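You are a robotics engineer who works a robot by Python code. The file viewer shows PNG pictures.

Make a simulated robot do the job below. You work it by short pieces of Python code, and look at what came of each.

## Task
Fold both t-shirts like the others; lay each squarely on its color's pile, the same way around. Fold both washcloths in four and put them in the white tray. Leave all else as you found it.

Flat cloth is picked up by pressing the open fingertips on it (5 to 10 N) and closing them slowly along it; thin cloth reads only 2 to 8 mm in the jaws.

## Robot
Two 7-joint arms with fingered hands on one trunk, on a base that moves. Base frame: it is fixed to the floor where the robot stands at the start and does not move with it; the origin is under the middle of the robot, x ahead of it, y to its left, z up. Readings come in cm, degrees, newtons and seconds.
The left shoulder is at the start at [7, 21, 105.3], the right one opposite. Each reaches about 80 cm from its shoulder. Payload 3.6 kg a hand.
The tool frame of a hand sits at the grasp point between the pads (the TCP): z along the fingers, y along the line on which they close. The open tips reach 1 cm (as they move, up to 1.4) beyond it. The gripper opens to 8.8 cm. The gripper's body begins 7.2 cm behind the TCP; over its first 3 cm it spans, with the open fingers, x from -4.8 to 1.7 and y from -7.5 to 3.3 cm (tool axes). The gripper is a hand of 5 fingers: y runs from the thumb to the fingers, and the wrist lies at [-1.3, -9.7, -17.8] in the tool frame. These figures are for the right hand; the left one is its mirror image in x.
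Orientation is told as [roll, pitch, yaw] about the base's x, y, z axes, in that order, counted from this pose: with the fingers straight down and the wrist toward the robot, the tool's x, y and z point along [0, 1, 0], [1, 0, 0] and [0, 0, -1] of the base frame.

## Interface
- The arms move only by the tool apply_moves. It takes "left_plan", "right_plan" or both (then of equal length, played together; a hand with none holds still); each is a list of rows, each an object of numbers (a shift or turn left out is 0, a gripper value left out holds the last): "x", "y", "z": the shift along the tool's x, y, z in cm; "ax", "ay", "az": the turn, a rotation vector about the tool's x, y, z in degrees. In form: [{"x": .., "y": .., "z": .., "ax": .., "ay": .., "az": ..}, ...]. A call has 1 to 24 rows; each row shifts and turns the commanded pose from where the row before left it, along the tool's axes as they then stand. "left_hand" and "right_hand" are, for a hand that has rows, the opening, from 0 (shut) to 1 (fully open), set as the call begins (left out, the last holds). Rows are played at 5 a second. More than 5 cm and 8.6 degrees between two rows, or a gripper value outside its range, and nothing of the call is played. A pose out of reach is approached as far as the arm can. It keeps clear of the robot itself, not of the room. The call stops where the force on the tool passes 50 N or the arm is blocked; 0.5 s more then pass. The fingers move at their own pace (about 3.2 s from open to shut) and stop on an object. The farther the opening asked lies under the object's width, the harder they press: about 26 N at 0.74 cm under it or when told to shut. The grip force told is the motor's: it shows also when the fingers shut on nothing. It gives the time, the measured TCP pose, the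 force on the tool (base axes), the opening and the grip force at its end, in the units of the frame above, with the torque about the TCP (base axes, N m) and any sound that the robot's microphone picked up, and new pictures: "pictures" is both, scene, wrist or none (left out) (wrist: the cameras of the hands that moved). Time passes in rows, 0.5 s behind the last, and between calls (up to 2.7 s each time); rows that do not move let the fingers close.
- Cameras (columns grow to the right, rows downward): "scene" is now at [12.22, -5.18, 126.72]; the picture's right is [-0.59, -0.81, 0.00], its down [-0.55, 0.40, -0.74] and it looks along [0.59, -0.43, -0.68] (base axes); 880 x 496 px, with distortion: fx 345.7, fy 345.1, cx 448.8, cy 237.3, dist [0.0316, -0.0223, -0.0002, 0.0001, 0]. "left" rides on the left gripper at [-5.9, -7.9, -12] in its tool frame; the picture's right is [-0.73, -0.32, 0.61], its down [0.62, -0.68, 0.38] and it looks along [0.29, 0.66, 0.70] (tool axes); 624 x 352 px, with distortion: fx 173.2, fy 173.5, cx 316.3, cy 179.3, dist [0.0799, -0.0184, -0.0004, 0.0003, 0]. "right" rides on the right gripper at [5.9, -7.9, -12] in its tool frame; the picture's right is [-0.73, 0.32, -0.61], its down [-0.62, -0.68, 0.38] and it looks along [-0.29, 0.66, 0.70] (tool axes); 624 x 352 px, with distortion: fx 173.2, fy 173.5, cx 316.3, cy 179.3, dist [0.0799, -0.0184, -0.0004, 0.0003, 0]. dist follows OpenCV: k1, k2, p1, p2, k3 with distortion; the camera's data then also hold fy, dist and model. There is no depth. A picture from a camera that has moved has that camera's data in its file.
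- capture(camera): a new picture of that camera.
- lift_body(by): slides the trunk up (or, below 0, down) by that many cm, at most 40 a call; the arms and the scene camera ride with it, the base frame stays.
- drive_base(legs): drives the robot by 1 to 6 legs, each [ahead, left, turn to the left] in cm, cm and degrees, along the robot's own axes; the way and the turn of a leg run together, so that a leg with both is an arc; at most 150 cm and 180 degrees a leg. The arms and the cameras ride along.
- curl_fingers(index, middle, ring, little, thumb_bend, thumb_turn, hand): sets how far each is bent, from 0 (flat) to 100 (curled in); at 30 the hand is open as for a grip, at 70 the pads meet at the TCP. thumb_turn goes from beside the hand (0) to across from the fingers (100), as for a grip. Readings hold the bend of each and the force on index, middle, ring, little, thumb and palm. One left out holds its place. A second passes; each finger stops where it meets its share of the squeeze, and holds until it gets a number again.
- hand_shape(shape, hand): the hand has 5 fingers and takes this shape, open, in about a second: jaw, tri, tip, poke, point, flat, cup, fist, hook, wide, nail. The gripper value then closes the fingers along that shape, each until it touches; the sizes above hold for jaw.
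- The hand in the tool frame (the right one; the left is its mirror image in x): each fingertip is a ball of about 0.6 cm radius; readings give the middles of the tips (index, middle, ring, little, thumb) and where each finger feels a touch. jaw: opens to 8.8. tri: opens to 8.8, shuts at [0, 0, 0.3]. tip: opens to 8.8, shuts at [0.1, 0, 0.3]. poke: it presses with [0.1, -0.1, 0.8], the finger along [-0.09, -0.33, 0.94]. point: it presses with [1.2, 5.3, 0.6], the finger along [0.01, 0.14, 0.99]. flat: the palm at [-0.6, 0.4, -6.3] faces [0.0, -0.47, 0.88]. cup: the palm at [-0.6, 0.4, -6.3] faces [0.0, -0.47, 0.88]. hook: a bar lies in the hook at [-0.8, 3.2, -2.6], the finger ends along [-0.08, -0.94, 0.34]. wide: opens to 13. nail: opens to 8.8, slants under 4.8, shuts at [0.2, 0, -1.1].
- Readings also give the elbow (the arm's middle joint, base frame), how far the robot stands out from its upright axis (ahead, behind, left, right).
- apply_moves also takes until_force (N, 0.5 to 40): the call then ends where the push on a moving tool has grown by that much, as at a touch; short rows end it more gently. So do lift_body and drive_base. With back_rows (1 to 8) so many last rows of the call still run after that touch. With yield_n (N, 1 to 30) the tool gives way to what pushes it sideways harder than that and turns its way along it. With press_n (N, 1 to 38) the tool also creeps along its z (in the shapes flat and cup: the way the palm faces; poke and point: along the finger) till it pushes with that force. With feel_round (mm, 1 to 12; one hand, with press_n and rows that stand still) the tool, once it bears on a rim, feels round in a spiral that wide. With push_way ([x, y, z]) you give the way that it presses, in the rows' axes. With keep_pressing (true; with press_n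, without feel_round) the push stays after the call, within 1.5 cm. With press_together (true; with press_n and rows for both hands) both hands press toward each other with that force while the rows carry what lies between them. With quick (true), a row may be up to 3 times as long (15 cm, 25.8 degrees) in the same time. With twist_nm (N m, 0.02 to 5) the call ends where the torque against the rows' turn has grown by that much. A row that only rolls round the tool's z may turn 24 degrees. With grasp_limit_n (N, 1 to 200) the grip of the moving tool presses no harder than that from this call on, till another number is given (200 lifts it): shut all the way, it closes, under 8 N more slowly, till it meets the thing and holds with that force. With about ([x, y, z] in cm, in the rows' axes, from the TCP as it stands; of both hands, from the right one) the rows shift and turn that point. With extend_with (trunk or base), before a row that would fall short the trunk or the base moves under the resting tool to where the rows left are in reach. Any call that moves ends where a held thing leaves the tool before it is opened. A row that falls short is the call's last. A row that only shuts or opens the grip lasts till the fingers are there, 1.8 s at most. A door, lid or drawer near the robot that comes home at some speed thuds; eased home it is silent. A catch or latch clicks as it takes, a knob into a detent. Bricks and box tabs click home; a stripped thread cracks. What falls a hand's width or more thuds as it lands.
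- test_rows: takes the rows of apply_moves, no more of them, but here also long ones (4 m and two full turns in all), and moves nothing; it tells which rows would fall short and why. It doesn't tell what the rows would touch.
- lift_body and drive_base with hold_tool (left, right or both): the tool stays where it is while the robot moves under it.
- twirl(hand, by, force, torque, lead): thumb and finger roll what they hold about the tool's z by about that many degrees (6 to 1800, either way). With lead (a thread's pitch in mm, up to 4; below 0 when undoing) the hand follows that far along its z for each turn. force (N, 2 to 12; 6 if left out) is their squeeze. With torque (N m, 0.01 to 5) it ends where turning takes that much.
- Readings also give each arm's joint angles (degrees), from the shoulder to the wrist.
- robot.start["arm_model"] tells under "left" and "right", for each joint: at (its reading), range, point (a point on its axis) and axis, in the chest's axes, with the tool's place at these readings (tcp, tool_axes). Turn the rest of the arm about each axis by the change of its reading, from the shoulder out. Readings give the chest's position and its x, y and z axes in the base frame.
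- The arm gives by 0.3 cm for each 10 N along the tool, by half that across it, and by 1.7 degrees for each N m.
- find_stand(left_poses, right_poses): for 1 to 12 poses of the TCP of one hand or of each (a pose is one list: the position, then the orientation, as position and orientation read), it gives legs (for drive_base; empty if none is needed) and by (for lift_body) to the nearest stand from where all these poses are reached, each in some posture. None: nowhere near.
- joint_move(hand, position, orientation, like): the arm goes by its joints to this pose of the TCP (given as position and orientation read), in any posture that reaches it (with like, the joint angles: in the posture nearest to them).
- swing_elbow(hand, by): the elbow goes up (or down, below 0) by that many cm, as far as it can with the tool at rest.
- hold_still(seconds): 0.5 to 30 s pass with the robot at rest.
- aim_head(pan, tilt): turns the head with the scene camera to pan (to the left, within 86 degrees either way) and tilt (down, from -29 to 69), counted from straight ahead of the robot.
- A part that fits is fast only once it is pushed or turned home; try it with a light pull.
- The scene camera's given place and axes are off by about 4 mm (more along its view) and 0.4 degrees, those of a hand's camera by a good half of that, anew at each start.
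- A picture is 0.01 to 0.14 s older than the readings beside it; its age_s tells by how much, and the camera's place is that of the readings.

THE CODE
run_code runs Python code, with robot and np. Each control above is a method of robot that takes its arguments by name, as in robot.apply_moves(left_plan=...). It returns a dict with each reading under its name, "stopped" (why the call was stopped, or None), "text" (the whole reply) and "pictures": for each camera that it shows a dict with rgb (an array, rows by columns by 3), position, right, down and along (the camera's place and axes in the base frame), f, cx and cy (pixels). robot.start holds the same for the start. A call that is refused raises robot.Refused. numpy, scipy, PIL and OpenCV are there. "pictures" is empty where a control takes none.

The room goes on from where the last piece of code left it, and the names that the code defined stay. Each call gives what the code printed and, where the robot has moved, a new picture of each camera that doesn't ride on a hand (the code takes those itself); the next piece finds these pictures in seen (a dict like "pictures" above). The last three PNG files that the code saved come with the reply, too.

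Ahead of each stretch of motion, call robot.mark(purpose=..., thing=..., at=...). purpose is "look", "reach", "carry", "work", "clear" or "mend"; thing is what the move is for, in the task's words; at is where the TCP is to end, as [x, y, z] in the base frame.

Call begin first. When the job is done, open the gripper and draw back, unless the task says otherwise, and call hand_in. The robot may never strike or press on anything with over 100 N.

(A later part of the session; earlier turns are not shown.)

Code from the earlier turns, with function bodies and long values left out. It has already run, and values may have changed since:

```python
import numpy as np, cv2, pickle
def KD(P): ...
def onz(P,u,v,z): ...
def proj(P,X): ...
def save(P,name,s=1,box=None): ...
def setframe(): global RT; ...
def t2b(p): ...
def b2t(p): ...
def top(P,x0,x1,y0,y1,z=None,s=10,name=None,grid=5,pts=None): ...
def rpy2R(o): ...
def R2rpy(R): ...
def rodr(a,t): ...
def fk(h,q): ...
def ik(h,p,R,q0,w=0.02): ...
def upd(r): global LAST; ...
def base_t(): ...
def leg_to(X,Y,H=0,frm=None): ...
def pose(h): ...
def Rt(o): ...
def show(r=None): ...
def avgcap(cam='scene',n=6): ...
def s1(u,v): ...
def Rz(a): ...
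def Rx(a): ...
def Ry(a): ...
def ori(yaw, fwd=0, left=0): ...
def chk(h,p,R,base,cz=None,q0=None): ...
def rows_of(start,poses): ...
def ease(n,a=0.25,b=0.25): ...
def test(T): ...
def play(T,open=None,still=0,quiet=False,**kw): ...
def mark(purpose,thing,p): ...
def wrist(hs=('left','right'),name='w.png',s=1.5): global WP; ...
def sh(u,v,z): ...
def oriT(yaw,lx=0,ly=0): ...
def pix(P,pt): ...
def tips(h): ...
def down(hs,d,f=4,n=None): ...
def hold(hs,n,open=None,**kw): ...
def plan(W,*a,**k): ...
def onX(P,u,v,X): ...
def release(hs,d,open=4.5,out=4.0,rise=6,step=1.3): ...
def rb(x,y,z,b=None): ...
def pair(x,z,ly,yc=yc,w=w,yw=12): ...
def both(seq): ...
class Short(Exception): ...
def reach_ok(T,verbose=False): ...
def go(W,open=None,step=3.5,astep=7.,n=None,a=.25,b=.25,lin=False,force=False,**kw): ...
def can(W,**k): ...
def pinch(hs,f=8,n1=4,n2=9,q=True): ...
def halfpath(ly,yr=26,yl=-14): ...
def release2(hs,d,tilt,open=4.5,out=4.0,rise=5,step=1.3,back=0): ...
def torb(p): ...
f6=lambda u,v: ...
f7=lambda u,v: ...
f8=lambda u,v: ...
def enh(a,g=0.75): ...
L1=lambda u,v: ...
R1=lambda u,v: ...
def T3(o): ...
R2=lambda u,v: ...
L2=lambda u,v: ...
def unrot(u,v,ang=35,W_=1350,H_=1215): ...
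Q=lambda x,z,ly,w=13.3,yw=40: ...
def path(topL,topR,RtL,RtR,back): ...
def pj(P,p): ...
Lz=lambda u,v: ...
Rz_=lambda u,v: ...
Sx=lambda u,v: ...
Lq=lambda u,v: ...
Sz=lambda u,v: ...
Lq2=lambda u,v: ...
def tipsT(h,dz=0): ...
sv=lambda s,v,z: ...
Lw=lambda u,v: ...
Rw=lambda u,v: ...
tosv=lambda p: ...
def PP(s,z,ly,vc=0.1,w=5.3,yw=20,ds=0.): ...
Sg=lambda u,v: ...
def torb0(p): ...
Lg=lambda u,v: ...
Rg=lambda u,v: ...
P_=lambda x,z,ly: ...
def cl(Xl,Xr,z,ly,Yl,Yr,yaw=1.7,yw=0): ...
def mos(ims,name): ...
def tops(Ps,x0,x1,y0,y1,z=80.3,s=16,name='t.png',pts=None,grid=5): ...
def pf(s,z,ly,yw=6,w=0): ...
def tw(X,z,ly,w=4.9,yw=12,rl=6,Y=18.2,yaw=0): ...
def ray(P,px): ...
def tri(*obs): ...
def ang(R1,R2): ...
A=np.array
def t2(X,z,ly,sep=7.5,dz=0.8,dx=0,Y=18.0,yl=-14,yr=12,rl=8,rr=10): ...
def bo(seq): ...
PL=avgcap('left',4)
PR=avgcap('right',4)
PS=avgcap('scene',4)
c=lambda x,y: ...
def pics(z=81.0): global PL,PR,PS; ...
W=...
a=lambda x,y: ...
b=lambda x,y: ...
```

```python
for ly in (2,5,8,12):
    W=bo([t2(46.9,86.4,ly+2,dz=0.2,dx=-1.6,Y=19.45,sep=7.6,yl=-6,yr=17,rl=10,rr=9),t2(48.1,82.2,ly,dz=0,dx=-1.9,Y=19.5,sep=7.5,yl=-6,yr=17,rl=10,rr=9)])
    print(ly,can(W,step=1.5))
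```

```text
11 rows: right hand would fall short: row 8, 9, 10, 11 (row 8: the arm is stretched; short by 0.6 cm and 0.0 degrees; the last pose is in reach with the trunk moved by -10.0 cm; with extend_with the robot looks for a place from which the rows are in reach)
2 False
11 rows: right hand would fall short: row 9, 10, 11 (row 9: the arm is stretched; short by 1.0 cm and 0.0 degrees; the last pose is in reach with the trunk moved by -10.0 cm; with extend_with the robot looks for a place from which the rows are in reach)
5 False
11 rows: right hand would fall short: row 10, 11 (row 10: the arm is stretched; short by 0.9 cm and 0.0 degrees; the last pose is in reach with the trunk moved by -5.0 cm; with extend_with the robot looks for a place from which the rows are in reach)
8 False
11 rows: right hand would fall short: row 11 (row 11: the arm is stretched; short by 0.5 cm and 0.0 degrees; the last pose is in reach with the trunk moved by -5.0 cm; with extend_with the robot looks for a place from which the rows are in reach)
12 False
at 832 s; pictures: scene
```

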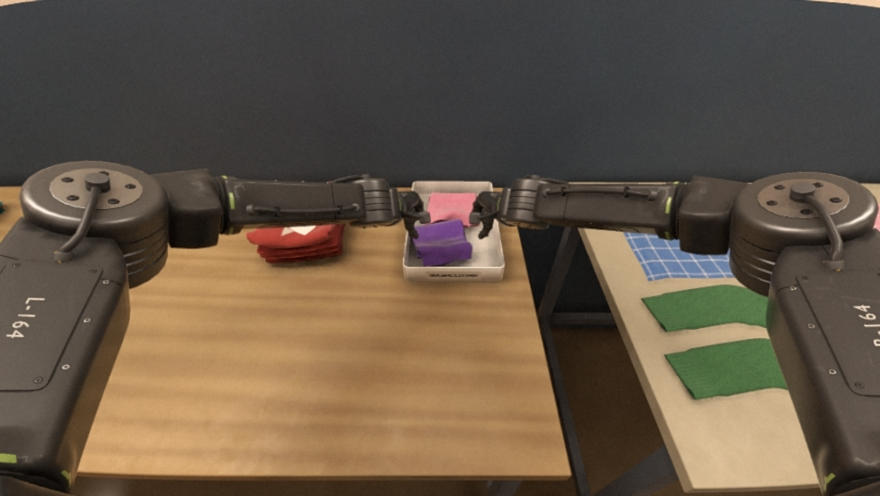

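```python
mark("work","purple washcloth",(48,19.5,82.6))
upd(robot.lift_body(by=-4.5))
show()
for ly in (3,5,7,9):
    W=bo([t2(46.9,86.6,ly+2,dz=0.2,dx=-1.6,Y=19.45,sep=7.7,yl=-6,yr=17,rl=10,rr=9),t2(48.0,82.3,ly,dz=0,dx=-1.9,Y=19.5,sep=7.5,yl=-6,yr=17,rl=10,rr=9)])
    print(ly,can(W,step=1.5))
```

```text
t 833.3 stopped None base [-24.9  18.1   0.2] chest z 114.38
  left [41.9  24.92 87.53] [-10.2 -10.1  -6.1] F [-0.1  0.3  1.1] open 3.47 gf 0.1 ff [0.0, 0.1, 0.0, 0.0, 0.0, 0.0] q [94, 24, -118, 79, 48, -33, 84]
  right [42.01 12.08 87.55] [ 10.2 -10.2   8.5] F [1.4 0.5 0.2] open 3.53 gf 0.0 ff [0.0, 0.0, 0.0, 0.0, 0.0, 0.1] q [93, 25, -117, 79, 49, -32, 80]
10 rows: right hand would fall short: row 9 (row 9: the arm is stretched; short by 1.1 cm and 0.0 degrees; the last pose is in reach with the trunk moved by -5.0 cm; with extend_with the robot looks for a place from which the rows are in reach)
3 False
10 rows: right hand would fall short: row 10 (row 10: the arm is stretched; short by 0.6 cm and 0.0 degrees; the last pose is in reach with the trunk moved by -5.0 cm; with extend_with the robot looks for a place from which the rows are in reach)
5 False
10 rows: every row is in reach
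7 True
10 rows: every row is in reach
9 True
at 833 s; pictures: scene
```

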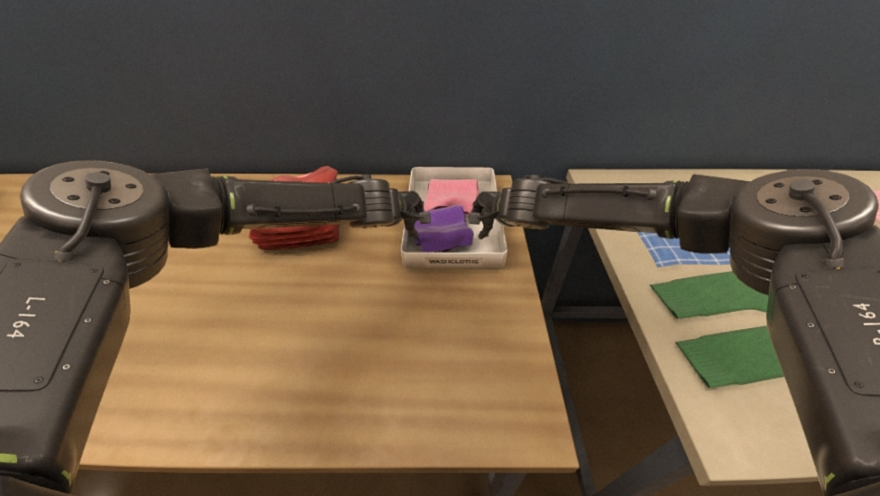

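```python
def pat(dx,z,ly=0):
    return {'left':(A([46.5+dx,23.2,z]),oriT(-6,-9,4+ly)),'right':(A([48.0+dx,15.7,z+0.05]),oriT(17,9,7+ly))}
r=go(bo([pat(-0.5,87.0,2),pat(0,86.0)]),open=5.2,step=1.2,quiet=True)
r=go(bo([pat(0.9,82.3)]),step=0.6,until_force=5,lin=True)
show()
pics(82.2)
print(np.round(tipsT('left'),1),np.round(tipsT('right'),1))
```

```text
t 838.1 stopped stopped in row 8 (right hand): the force on the tool changed by as much as was asked; the commanded pose now lies on the row's line, as far along as the tool got base [-24.9  18.1   0.2] chest z 114.39
  left [47.26 23.15 82.95] [-8.9 -4.  -5.5] F [-0.4  0.2  4.4] open 5.15 gf 0.1 ff [0.0, 0.1, 0.1, 0.0, 0.0, 0.1] q [83, 8, -114, 43, 80, -30, 47]
  right [48.72 15.72 83.06] [ 9.3 -6.5 15.8] F [ 0.2 -0.6  4.5] open 5.33 gf 0.0 ff [0.1, 0.0, 0.0, 0.0, 0.0, 0.1] q [78, 2, -103, 28, 97, -29, 12]
   ["left joints allow a turn about the tool's z of: [10.0, -40.0]", "right joints allow a turn about the tool's z of: [0.0, 0.0]", "stopped in row 8 (right hand): the force on the tool changed by as much as was asked; the commanded pose now lies on the row's line, as far along as the tool got"]
t 838.1 stopped stopped in row 8 (right hand): the force on the tool changed by as much as was asked; the commanded pose now lies on the row's line, as far along as the tool got base [-24.9  18.1   0.2] chest z 114.39
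  left [47.26 23.15 82.95] [-8.9 -4.  -5.5] F [-0.4  0.2  4.4] open 5.15 gf 0.1 ff [0.0, 0.1, 0.1, 0.0, 0.0, 0.1] q [83, 8, -114, 43, 80, -30, 47]
  right [48.72 15.72 83.06] [ 9.3 -6.5 15.8] F [ 0.2 -0.6  4.5] open 5.33 gf 0.0 ff [0.1, 0.0, 0.0, 0.0, 0.0, 0.1] q [78, 2, -103, 28, 97, -29, 12]
   ["left joints allow a turn about the tool's z of: [10.0, -40.0]", "right joints allow a turn about the tool's z of: [0.0, 0.0]", "stopped in row 8 (right hand): the force on the tool changed by as much as was asked; the commanded pose now lies on the row's line, as far along as the tool got"]
[[50.4 22.2 83. ]
 [50.6 23.7 82.7]
 [50.7 25.1 82.8]
 [51.  26.5 83.6]
 [44.  23.4 82.5]] [[51.6 17.1 83.3]
 [52.  15.8 83. ]
 [52.5 14.4 83.1]
 [52.9 13.1 83.9]
 [45.6 15.  82.4]]
at 838 s; pictures: scene, a.png, b.png, t.png
```

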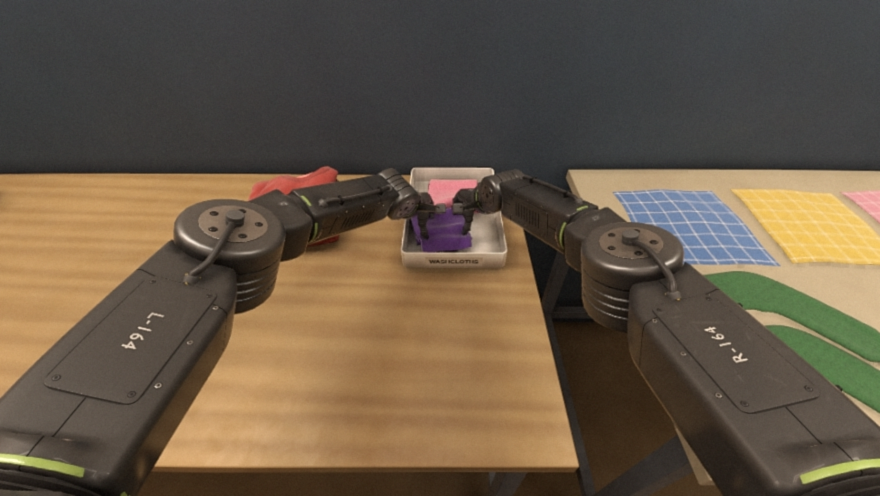

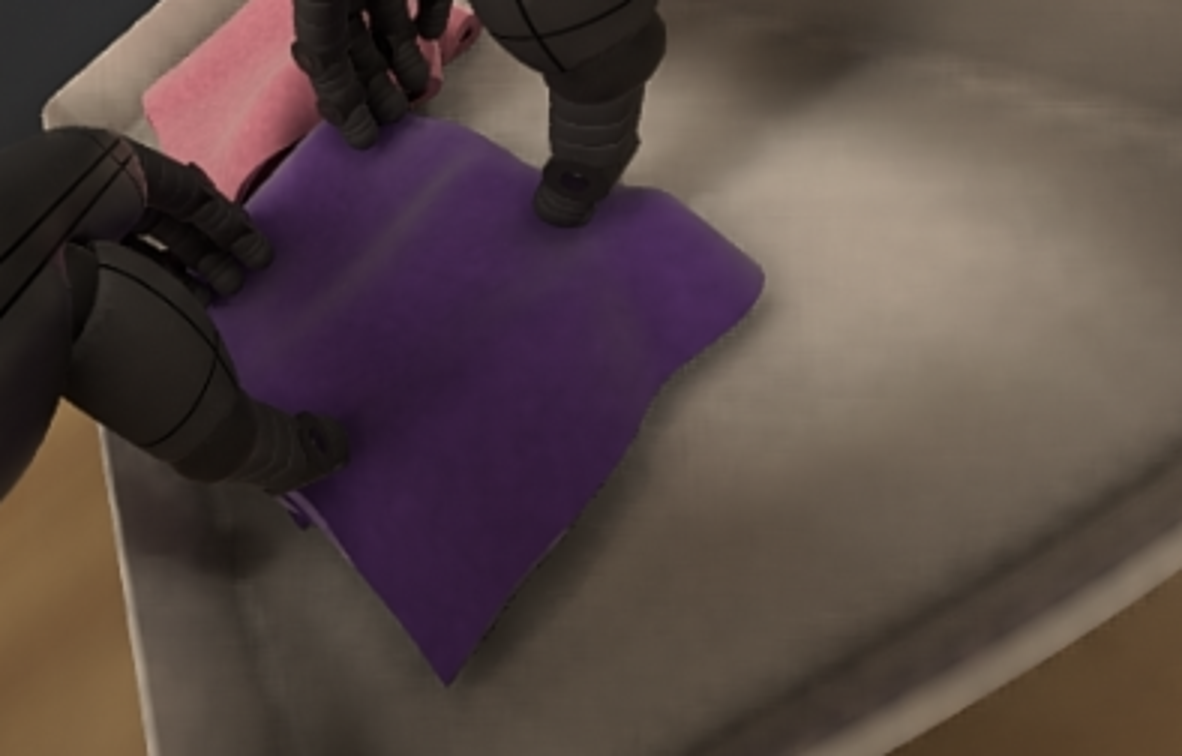

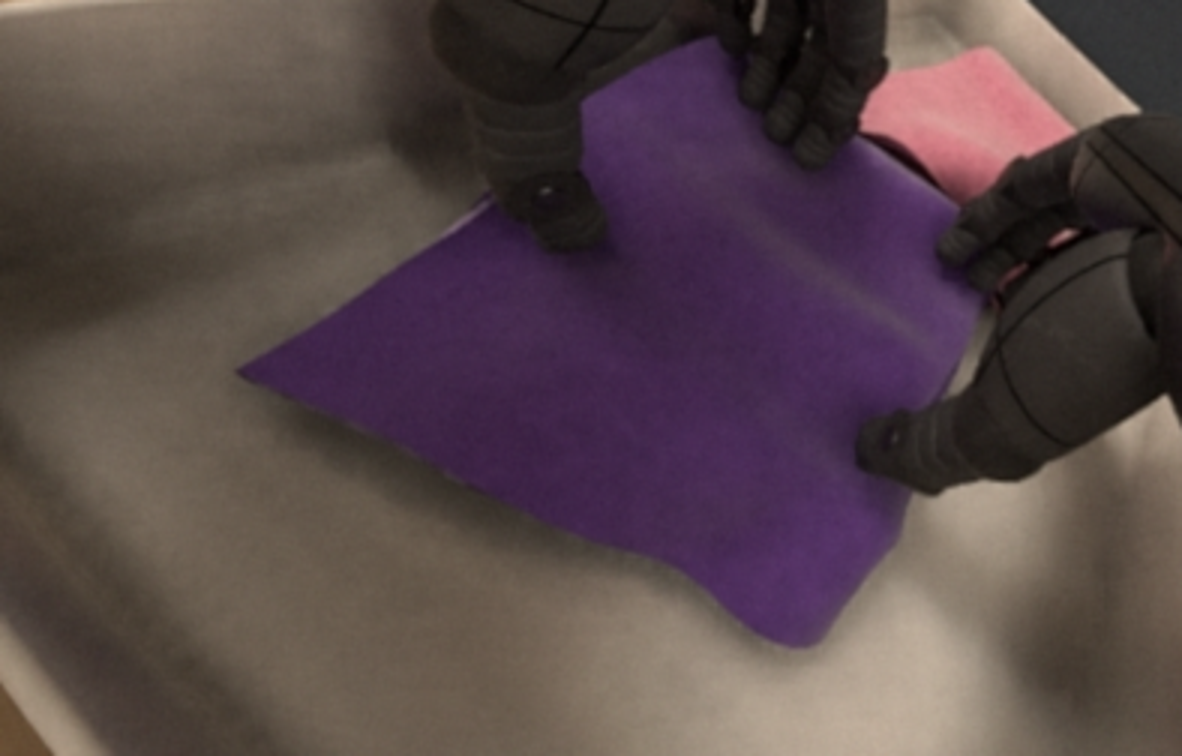

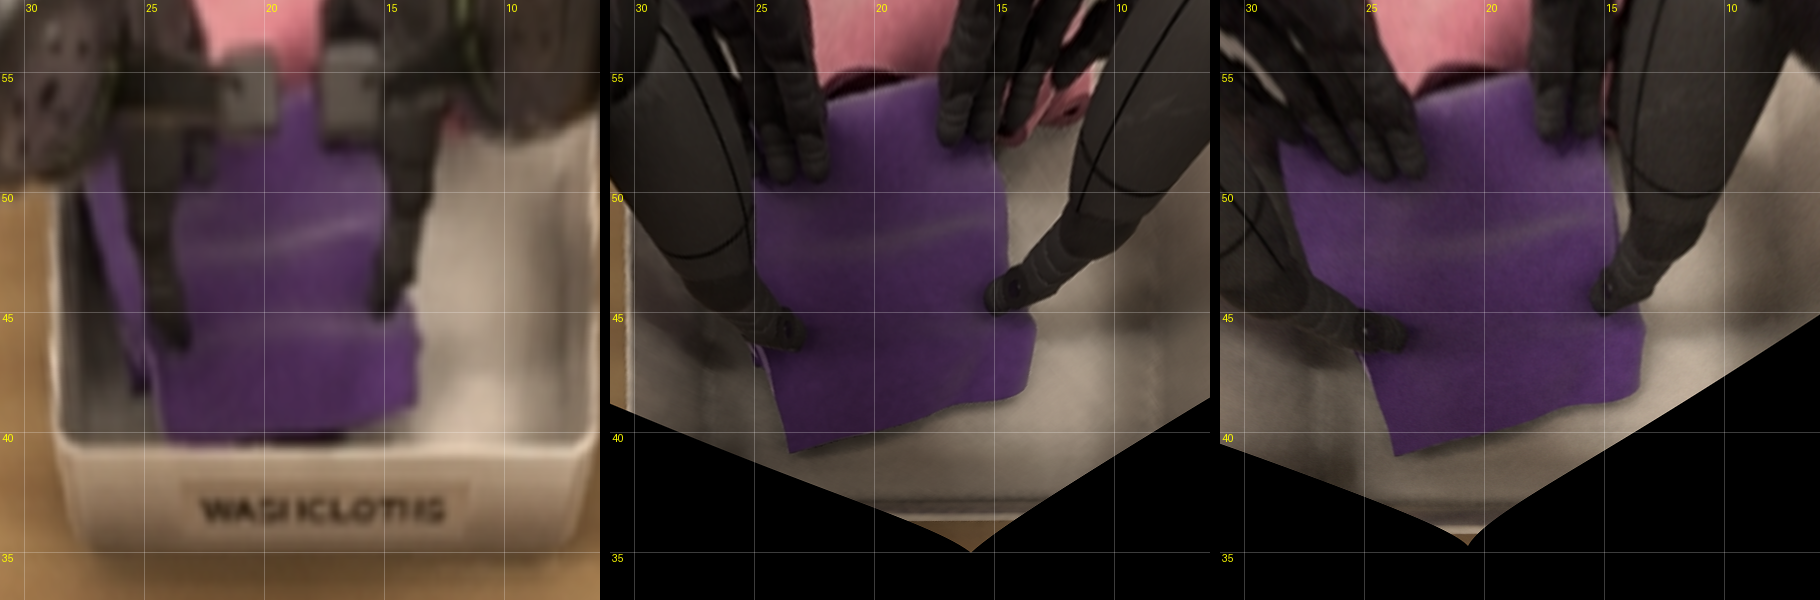

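```python
mark("clear","purple washcloth",(41,18.5,93))
W=bo([pat(0.4,86.2,2),t2(41.5,93,10,dz=0,dx=0,Y=18.5,sep=14,yl=-8,yr=10,rl=10,rr=10)])
r=go(W,step=1.8)
pics(82.2)
save(PL,'a.png',6,(295,110,495,295));save(PR,'b.png',6,(130,110,345,280))
tops([PS,PL,PR],34,70,6,31,z=82.2,s=24)
```

```text
t 841.5 stopped None base [-24.9  18.1   0.2] chest z 114.4
  left [41.53 25.52 92.83] [-10.  -10.   -6.1] F [-0.3  0.1  0.6] open 5.4 gf 0.1 ff [0.0, 0.1, 0.0, 0.0, 0.0, 0.0] q [99, 28, -115, 84, 55, -37, 78]
  right [41.45 11.47 92.82] [  9.9 -10.2   8.3] F [1.4 0.8 0.1] open 5.27 gf 0.1 ff [0.0, 0.1, 0.0, 0.0, 0.0, 0.1] q [100, 28, -116, 84, 56, -36, 77]
   ["left joints allow a turn about the tool's z of: [20.0, -90.0]", "right joints allow a turn about the tool's z of: [90.0, -20.0]"]
at 841 s; pictures: scene, a.png, b.png, t.png
```

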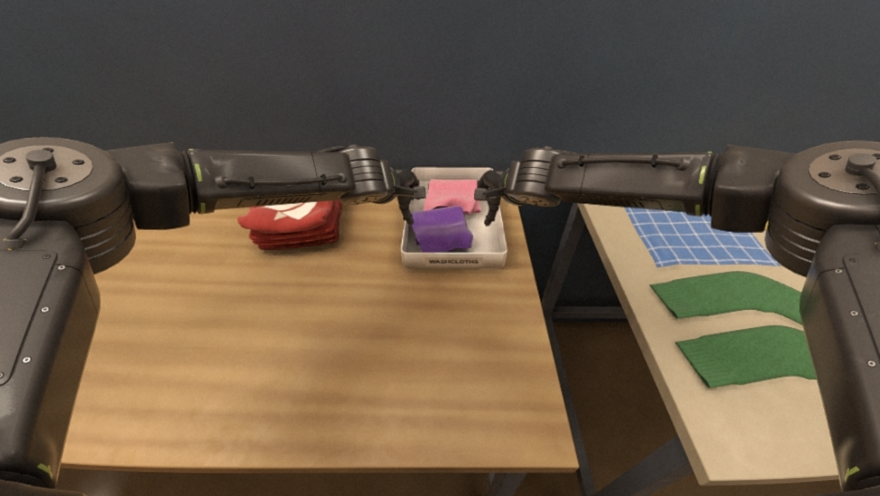

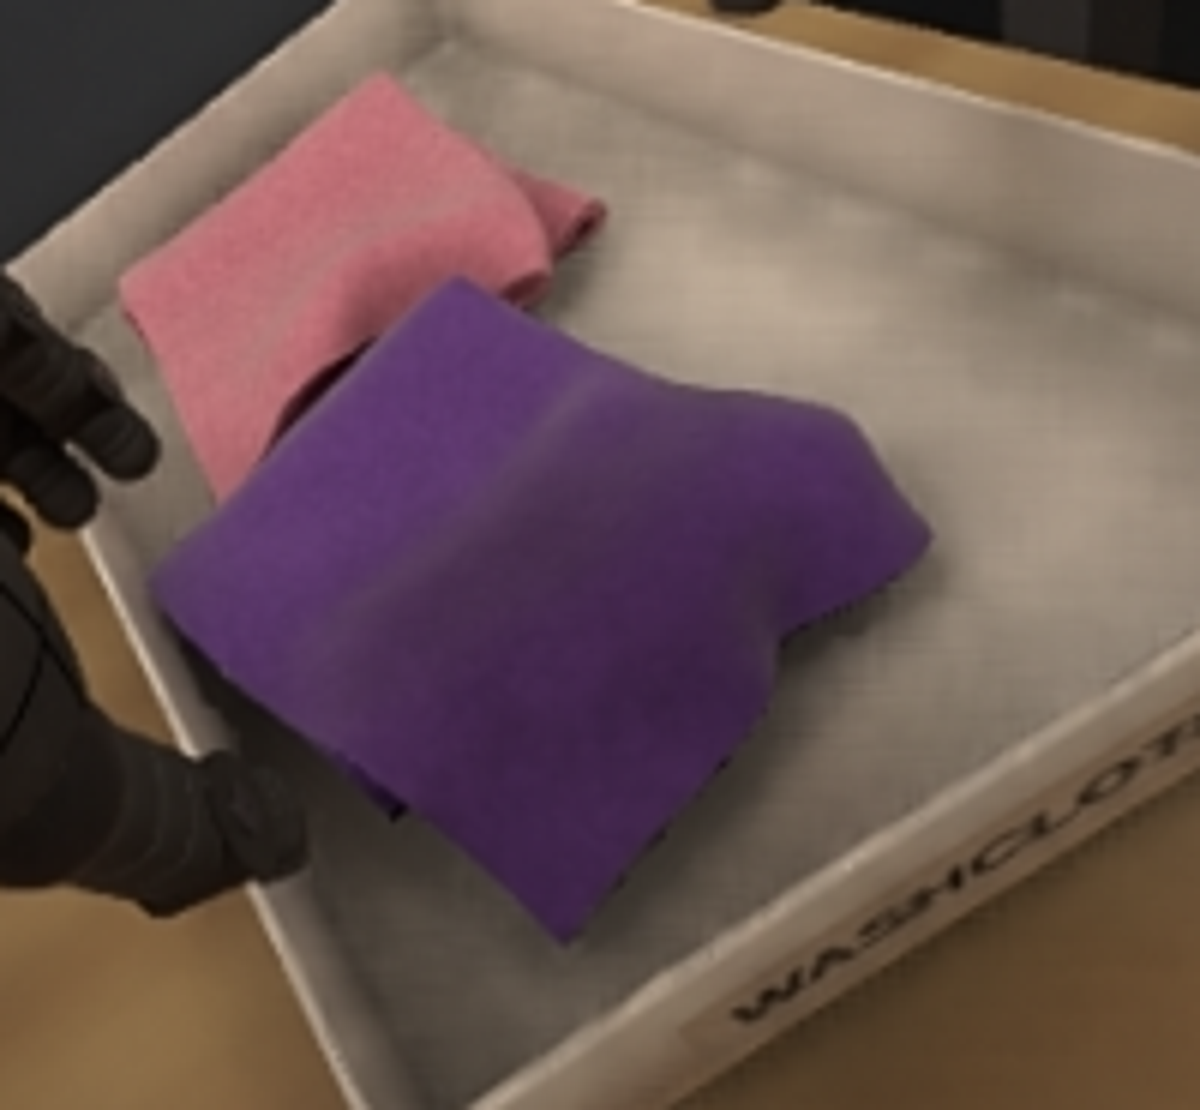

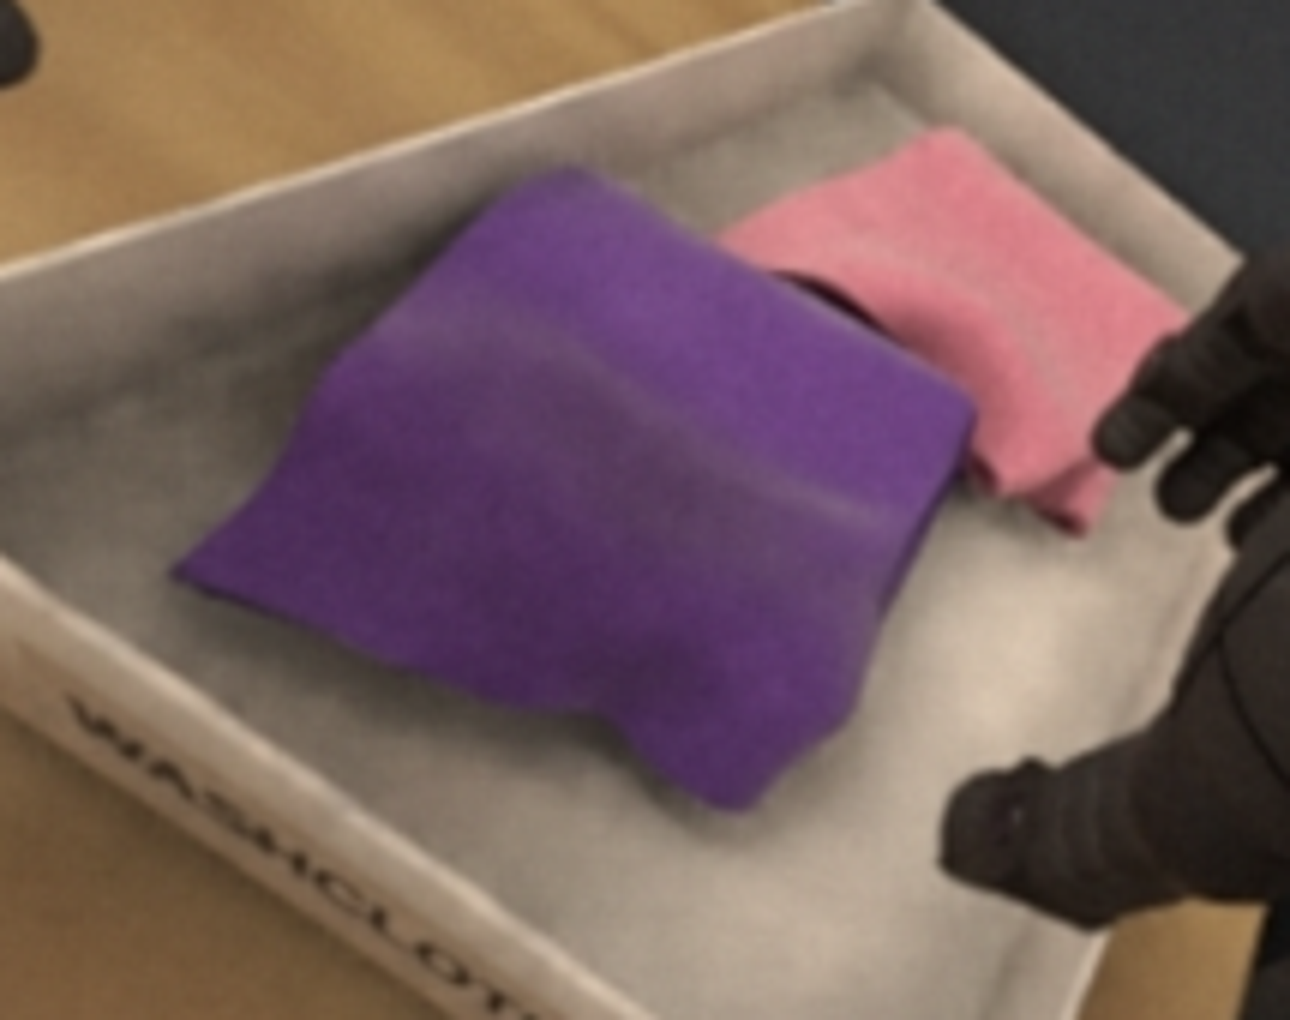

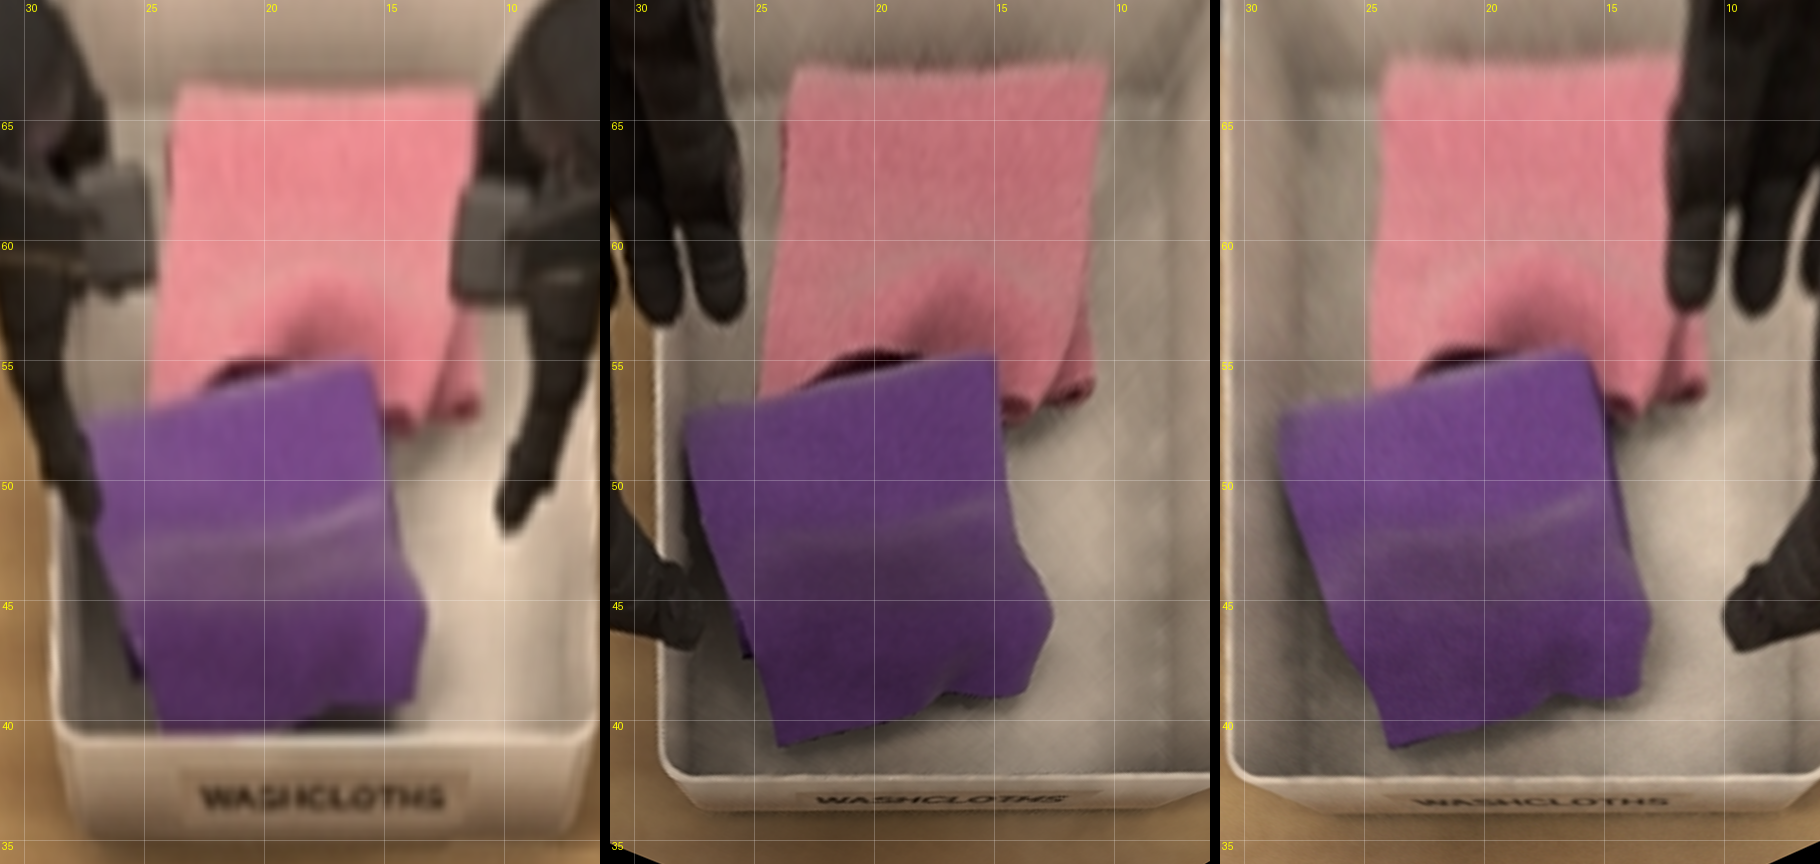

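```python
a=lambda x,y:(295+x/6,110+y/6); b=lambda x,y:(130+x/6,110+y/6)
print('corner',tri((PL,a(567,943)),(PR,b(175,573))))
print('fold right',tri((PL,a(457,275)),(PR,b(974,405))))
print('fold left',tri((PL,a(150,590)),(PR,b(570,166))))
print('top spine',tri((PL,a(932,538)),(PR,b(738,812))))
mark("clear","white tray",(16,18.2,98))
W=bo([t2(30,96.5,12,dz=0,Y=18.3,sep=24,yl=-10,yr=10,rl=6,rr=6),t2(16,98,12,dz=0,Y=18.2,sep=36,yl=-12,yr=12,rl=3,rr=3)])
r=go(W,open=8.8,step=3.2)
PS=avgcap('scene',6)
save(PS,'c.png',5,(220,140,540,290))
```

```text
corner (array([38.9, 23.9, 82. ]), array([0.02, 0.02]))
fold right (array([53.2, 15.6, 83.9]), array([0.05, 0.05]))
fold left (array([51.3, 27.6, 83.3]), array([0.13, 0.13]))
top spine (array([41.4, 13.6, 81.7]), array([0.04, 0.04]))
11 rows: left hand would fall short: row 10, 11 (row 10: joint 4 at its end (1 is at the shoulder); short by 1.5 cm and 0.0 degrees; the last pose is in reach with the trunk moved by 10.0 cm; with extend_with the robot looks for a place from which the rows are in reach)
Traceback (most recent call last):
  File "code254", line 8, in <module>
    r=go(W,open=8.8,step=3.2)
  File "code53", line 12, in go
    if not reach_ok(T) and not force: raise Short('not played')
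                                      ^^^^^^^^^^^^^^^^^^^^^^^^^
Short: not played
at 841 s; pictures: scene
```

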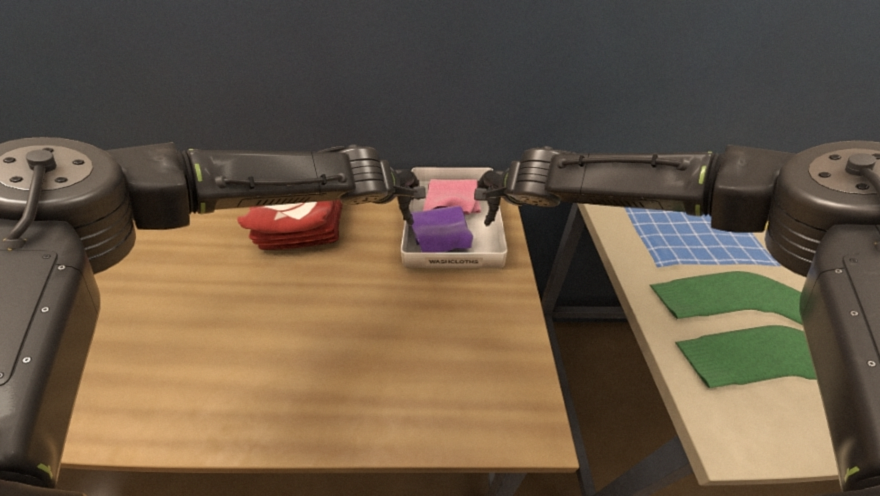

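```python
mark("clear","white tray",(21,18.2,94))
W=bo([t2(31,94.5,9,dz=0,Y=18.3,sep=25,yl=-10,yr=10,rl=6,rr=6),t2(21,94,6,dz=0,Y=18.2,sep=38,yl=-12,yr=12,rl=3,rr=3)])
r=go(W,open=8.8,step=2.6)
PS=avgcap('scene',6)
save(PS,'c.png',5,(220,140,540,290))
```

```text
t 844.5 stopped None base [-24.9  18.1   0.2] chest z 114.41
  left [20.99 37.28 94.01] [ -3.3  -6.1 -11.7] F [0.  0.  0.5] open 8.66 gf 0.1 ff [0.0, 0.1, 0.0, 0.0, 0.0, 0.0] q [114, 65, -125, 135, 45, -52, 76]
  right [20.92 -0.74 93.98] [ 3.3 -6.  11.5] F [ 1.2  0.5 -0.3] open 8.77 gf 0.1 ff [0.1, 0.0, 0.0, 0.0, 0.0, 0.0] q [111, 67, -122, 135, 45, -53, 75]
   ["left joints allow a turn about the tool's z of: [30.0, -120.0]", "right joints allow a turn about the tool's z of: [120.0, -30.0]"]
at 844 s; pictures: scene, c.png
```

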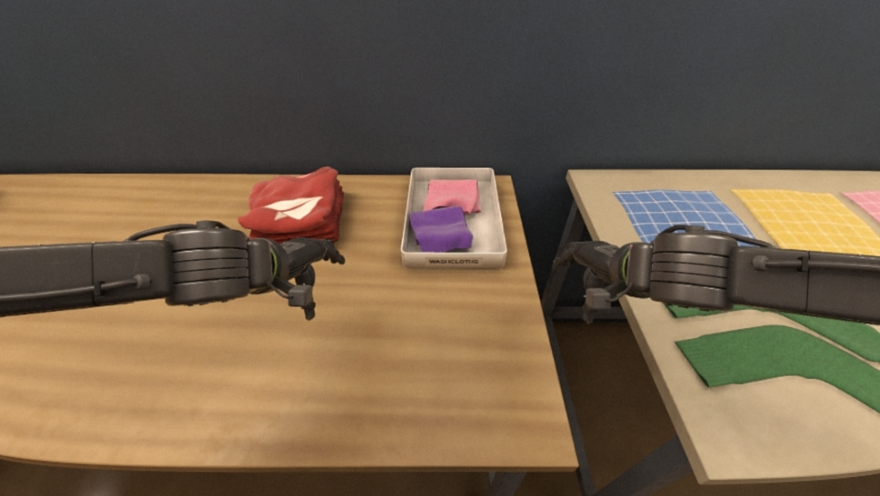

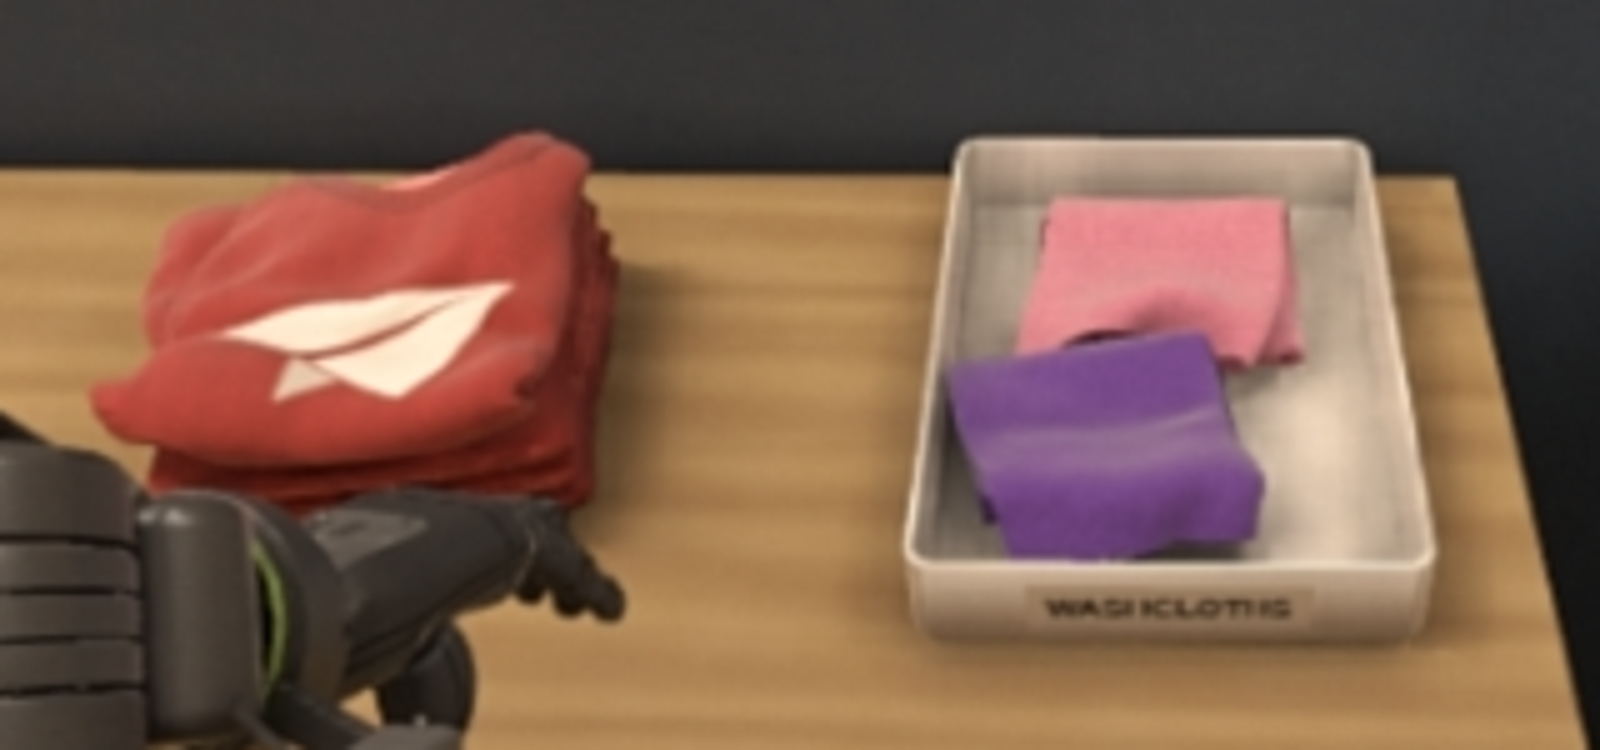

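```python
PL=avgcap('left',6);PR=avgcap('right',6)
save(PL,'a.png',2.5);save(PR,'b.png',2.5)
tops([PS],34,70,38,72,z=89,s=22)
```

```text
at 844 s; pictures: a.png, b.png, t.png
```

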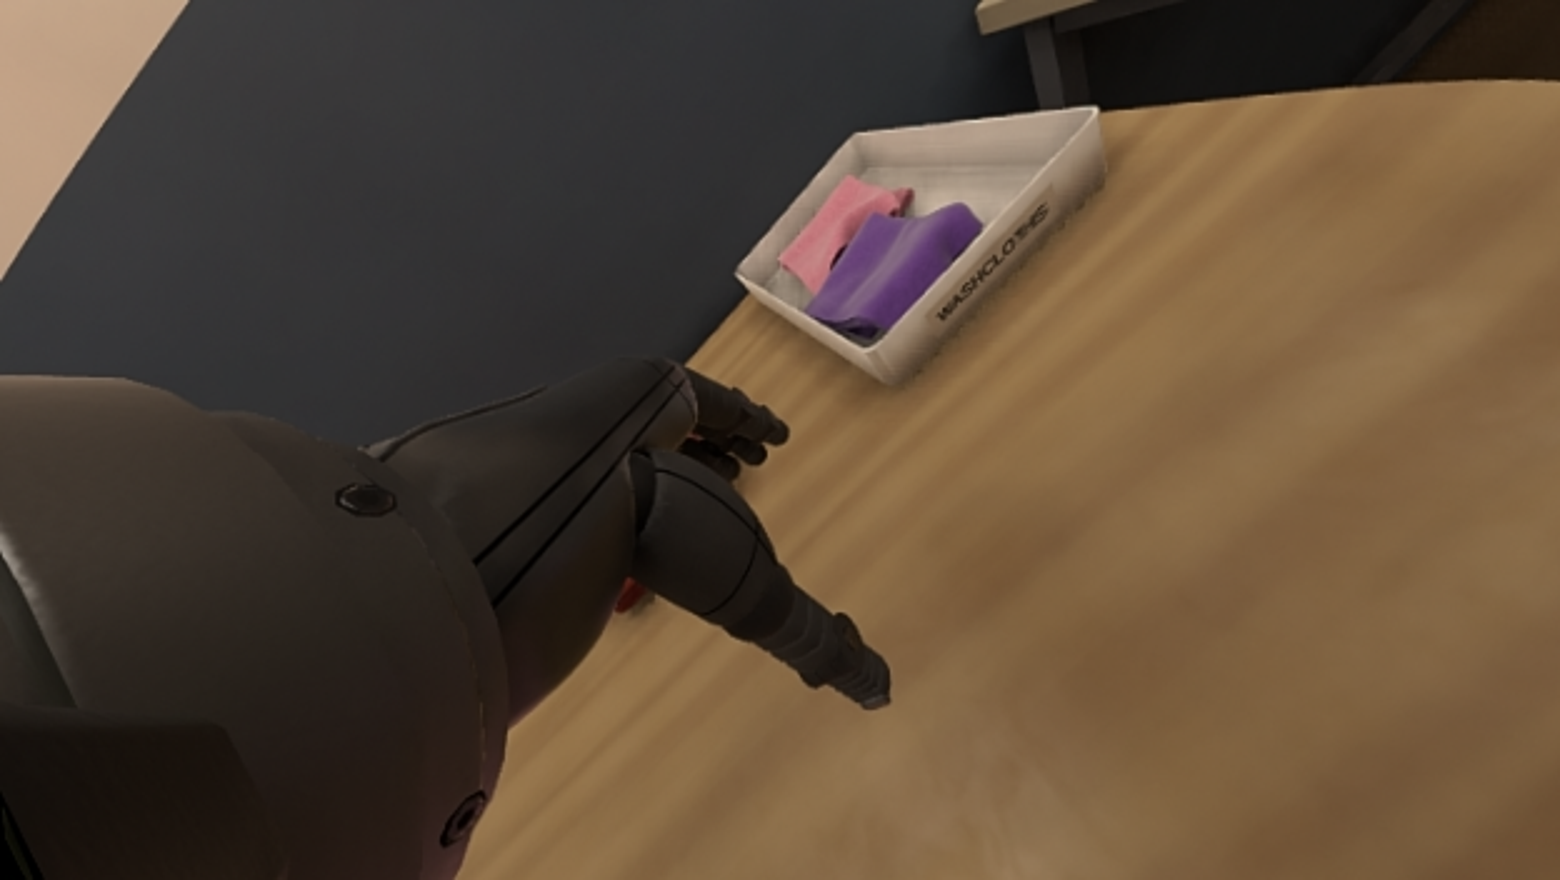

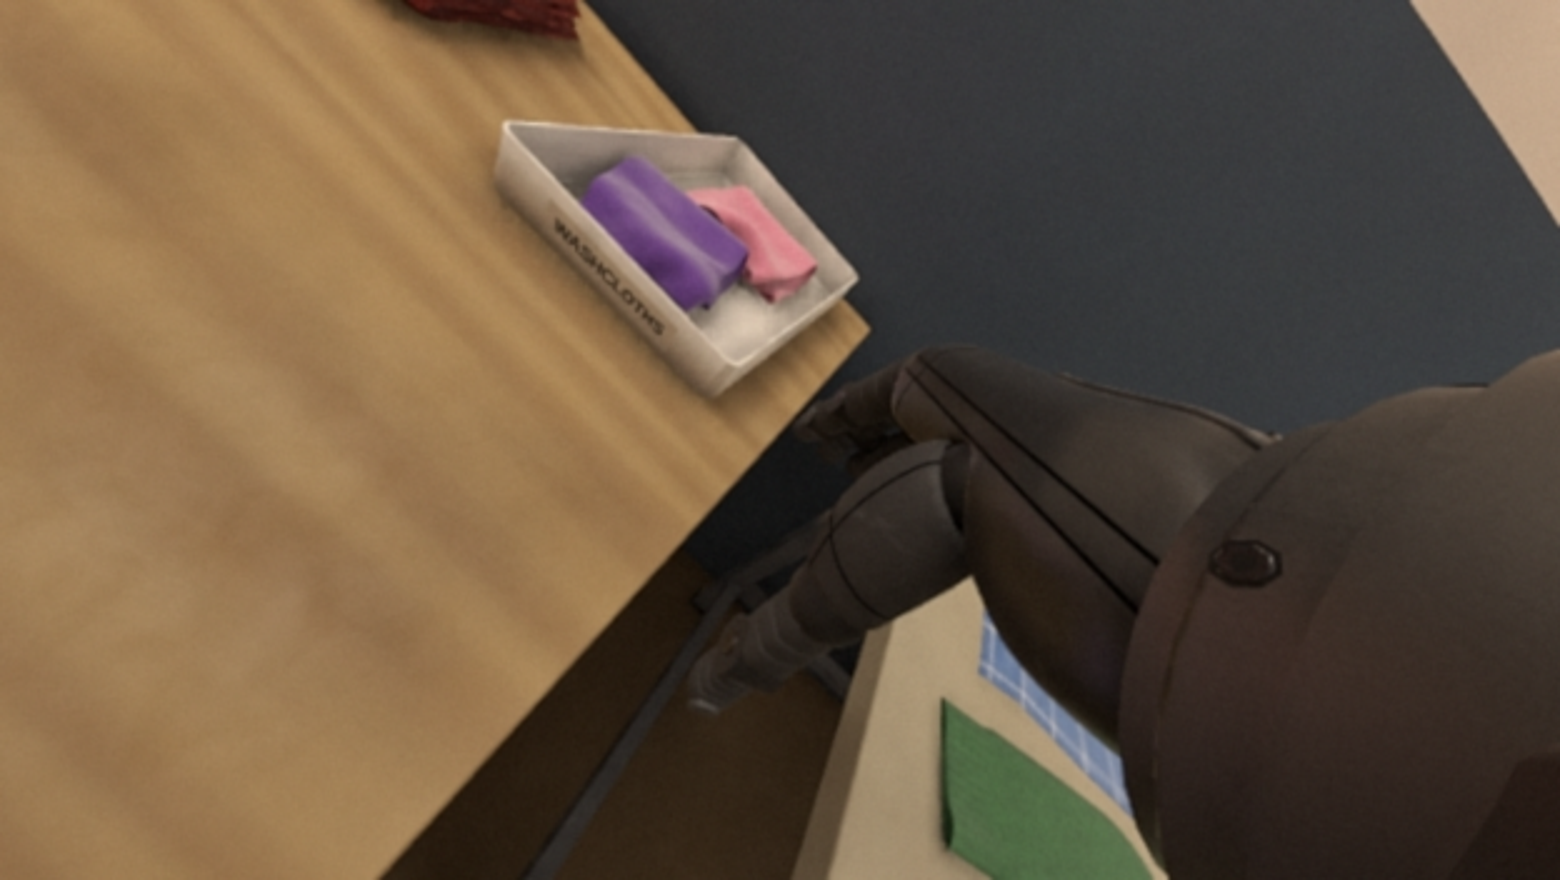

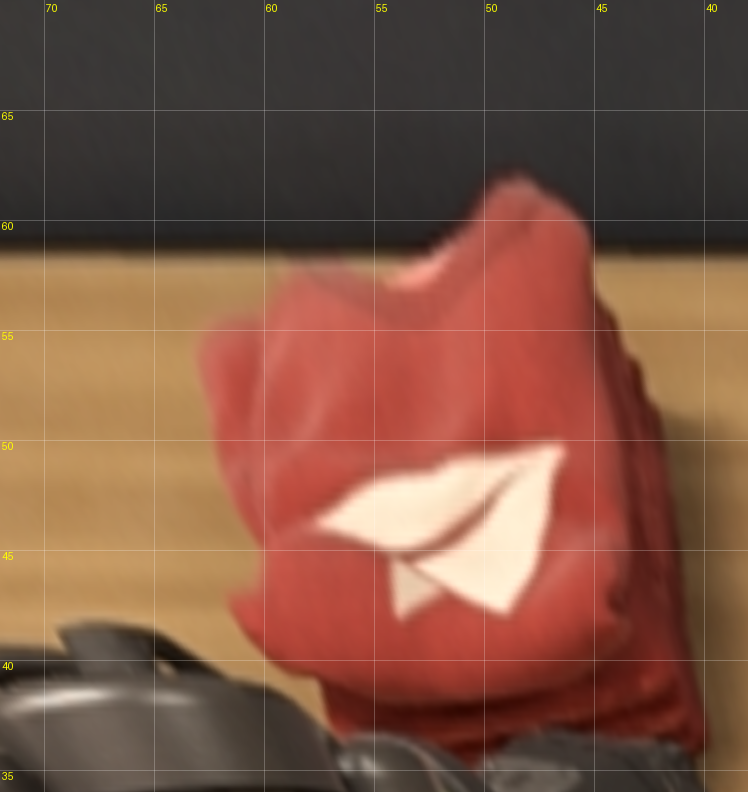

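```python
mark("look","green t-shirt",tuple(pose('left')[0]) if False else (21,37.3,94))
r=robot.aim_head(pan=38,tilt=30)
PS=avgcap('scene',6)
save(PS,'c.png',2)
```

```text
at 846 s; pictures: scene, c.png
```

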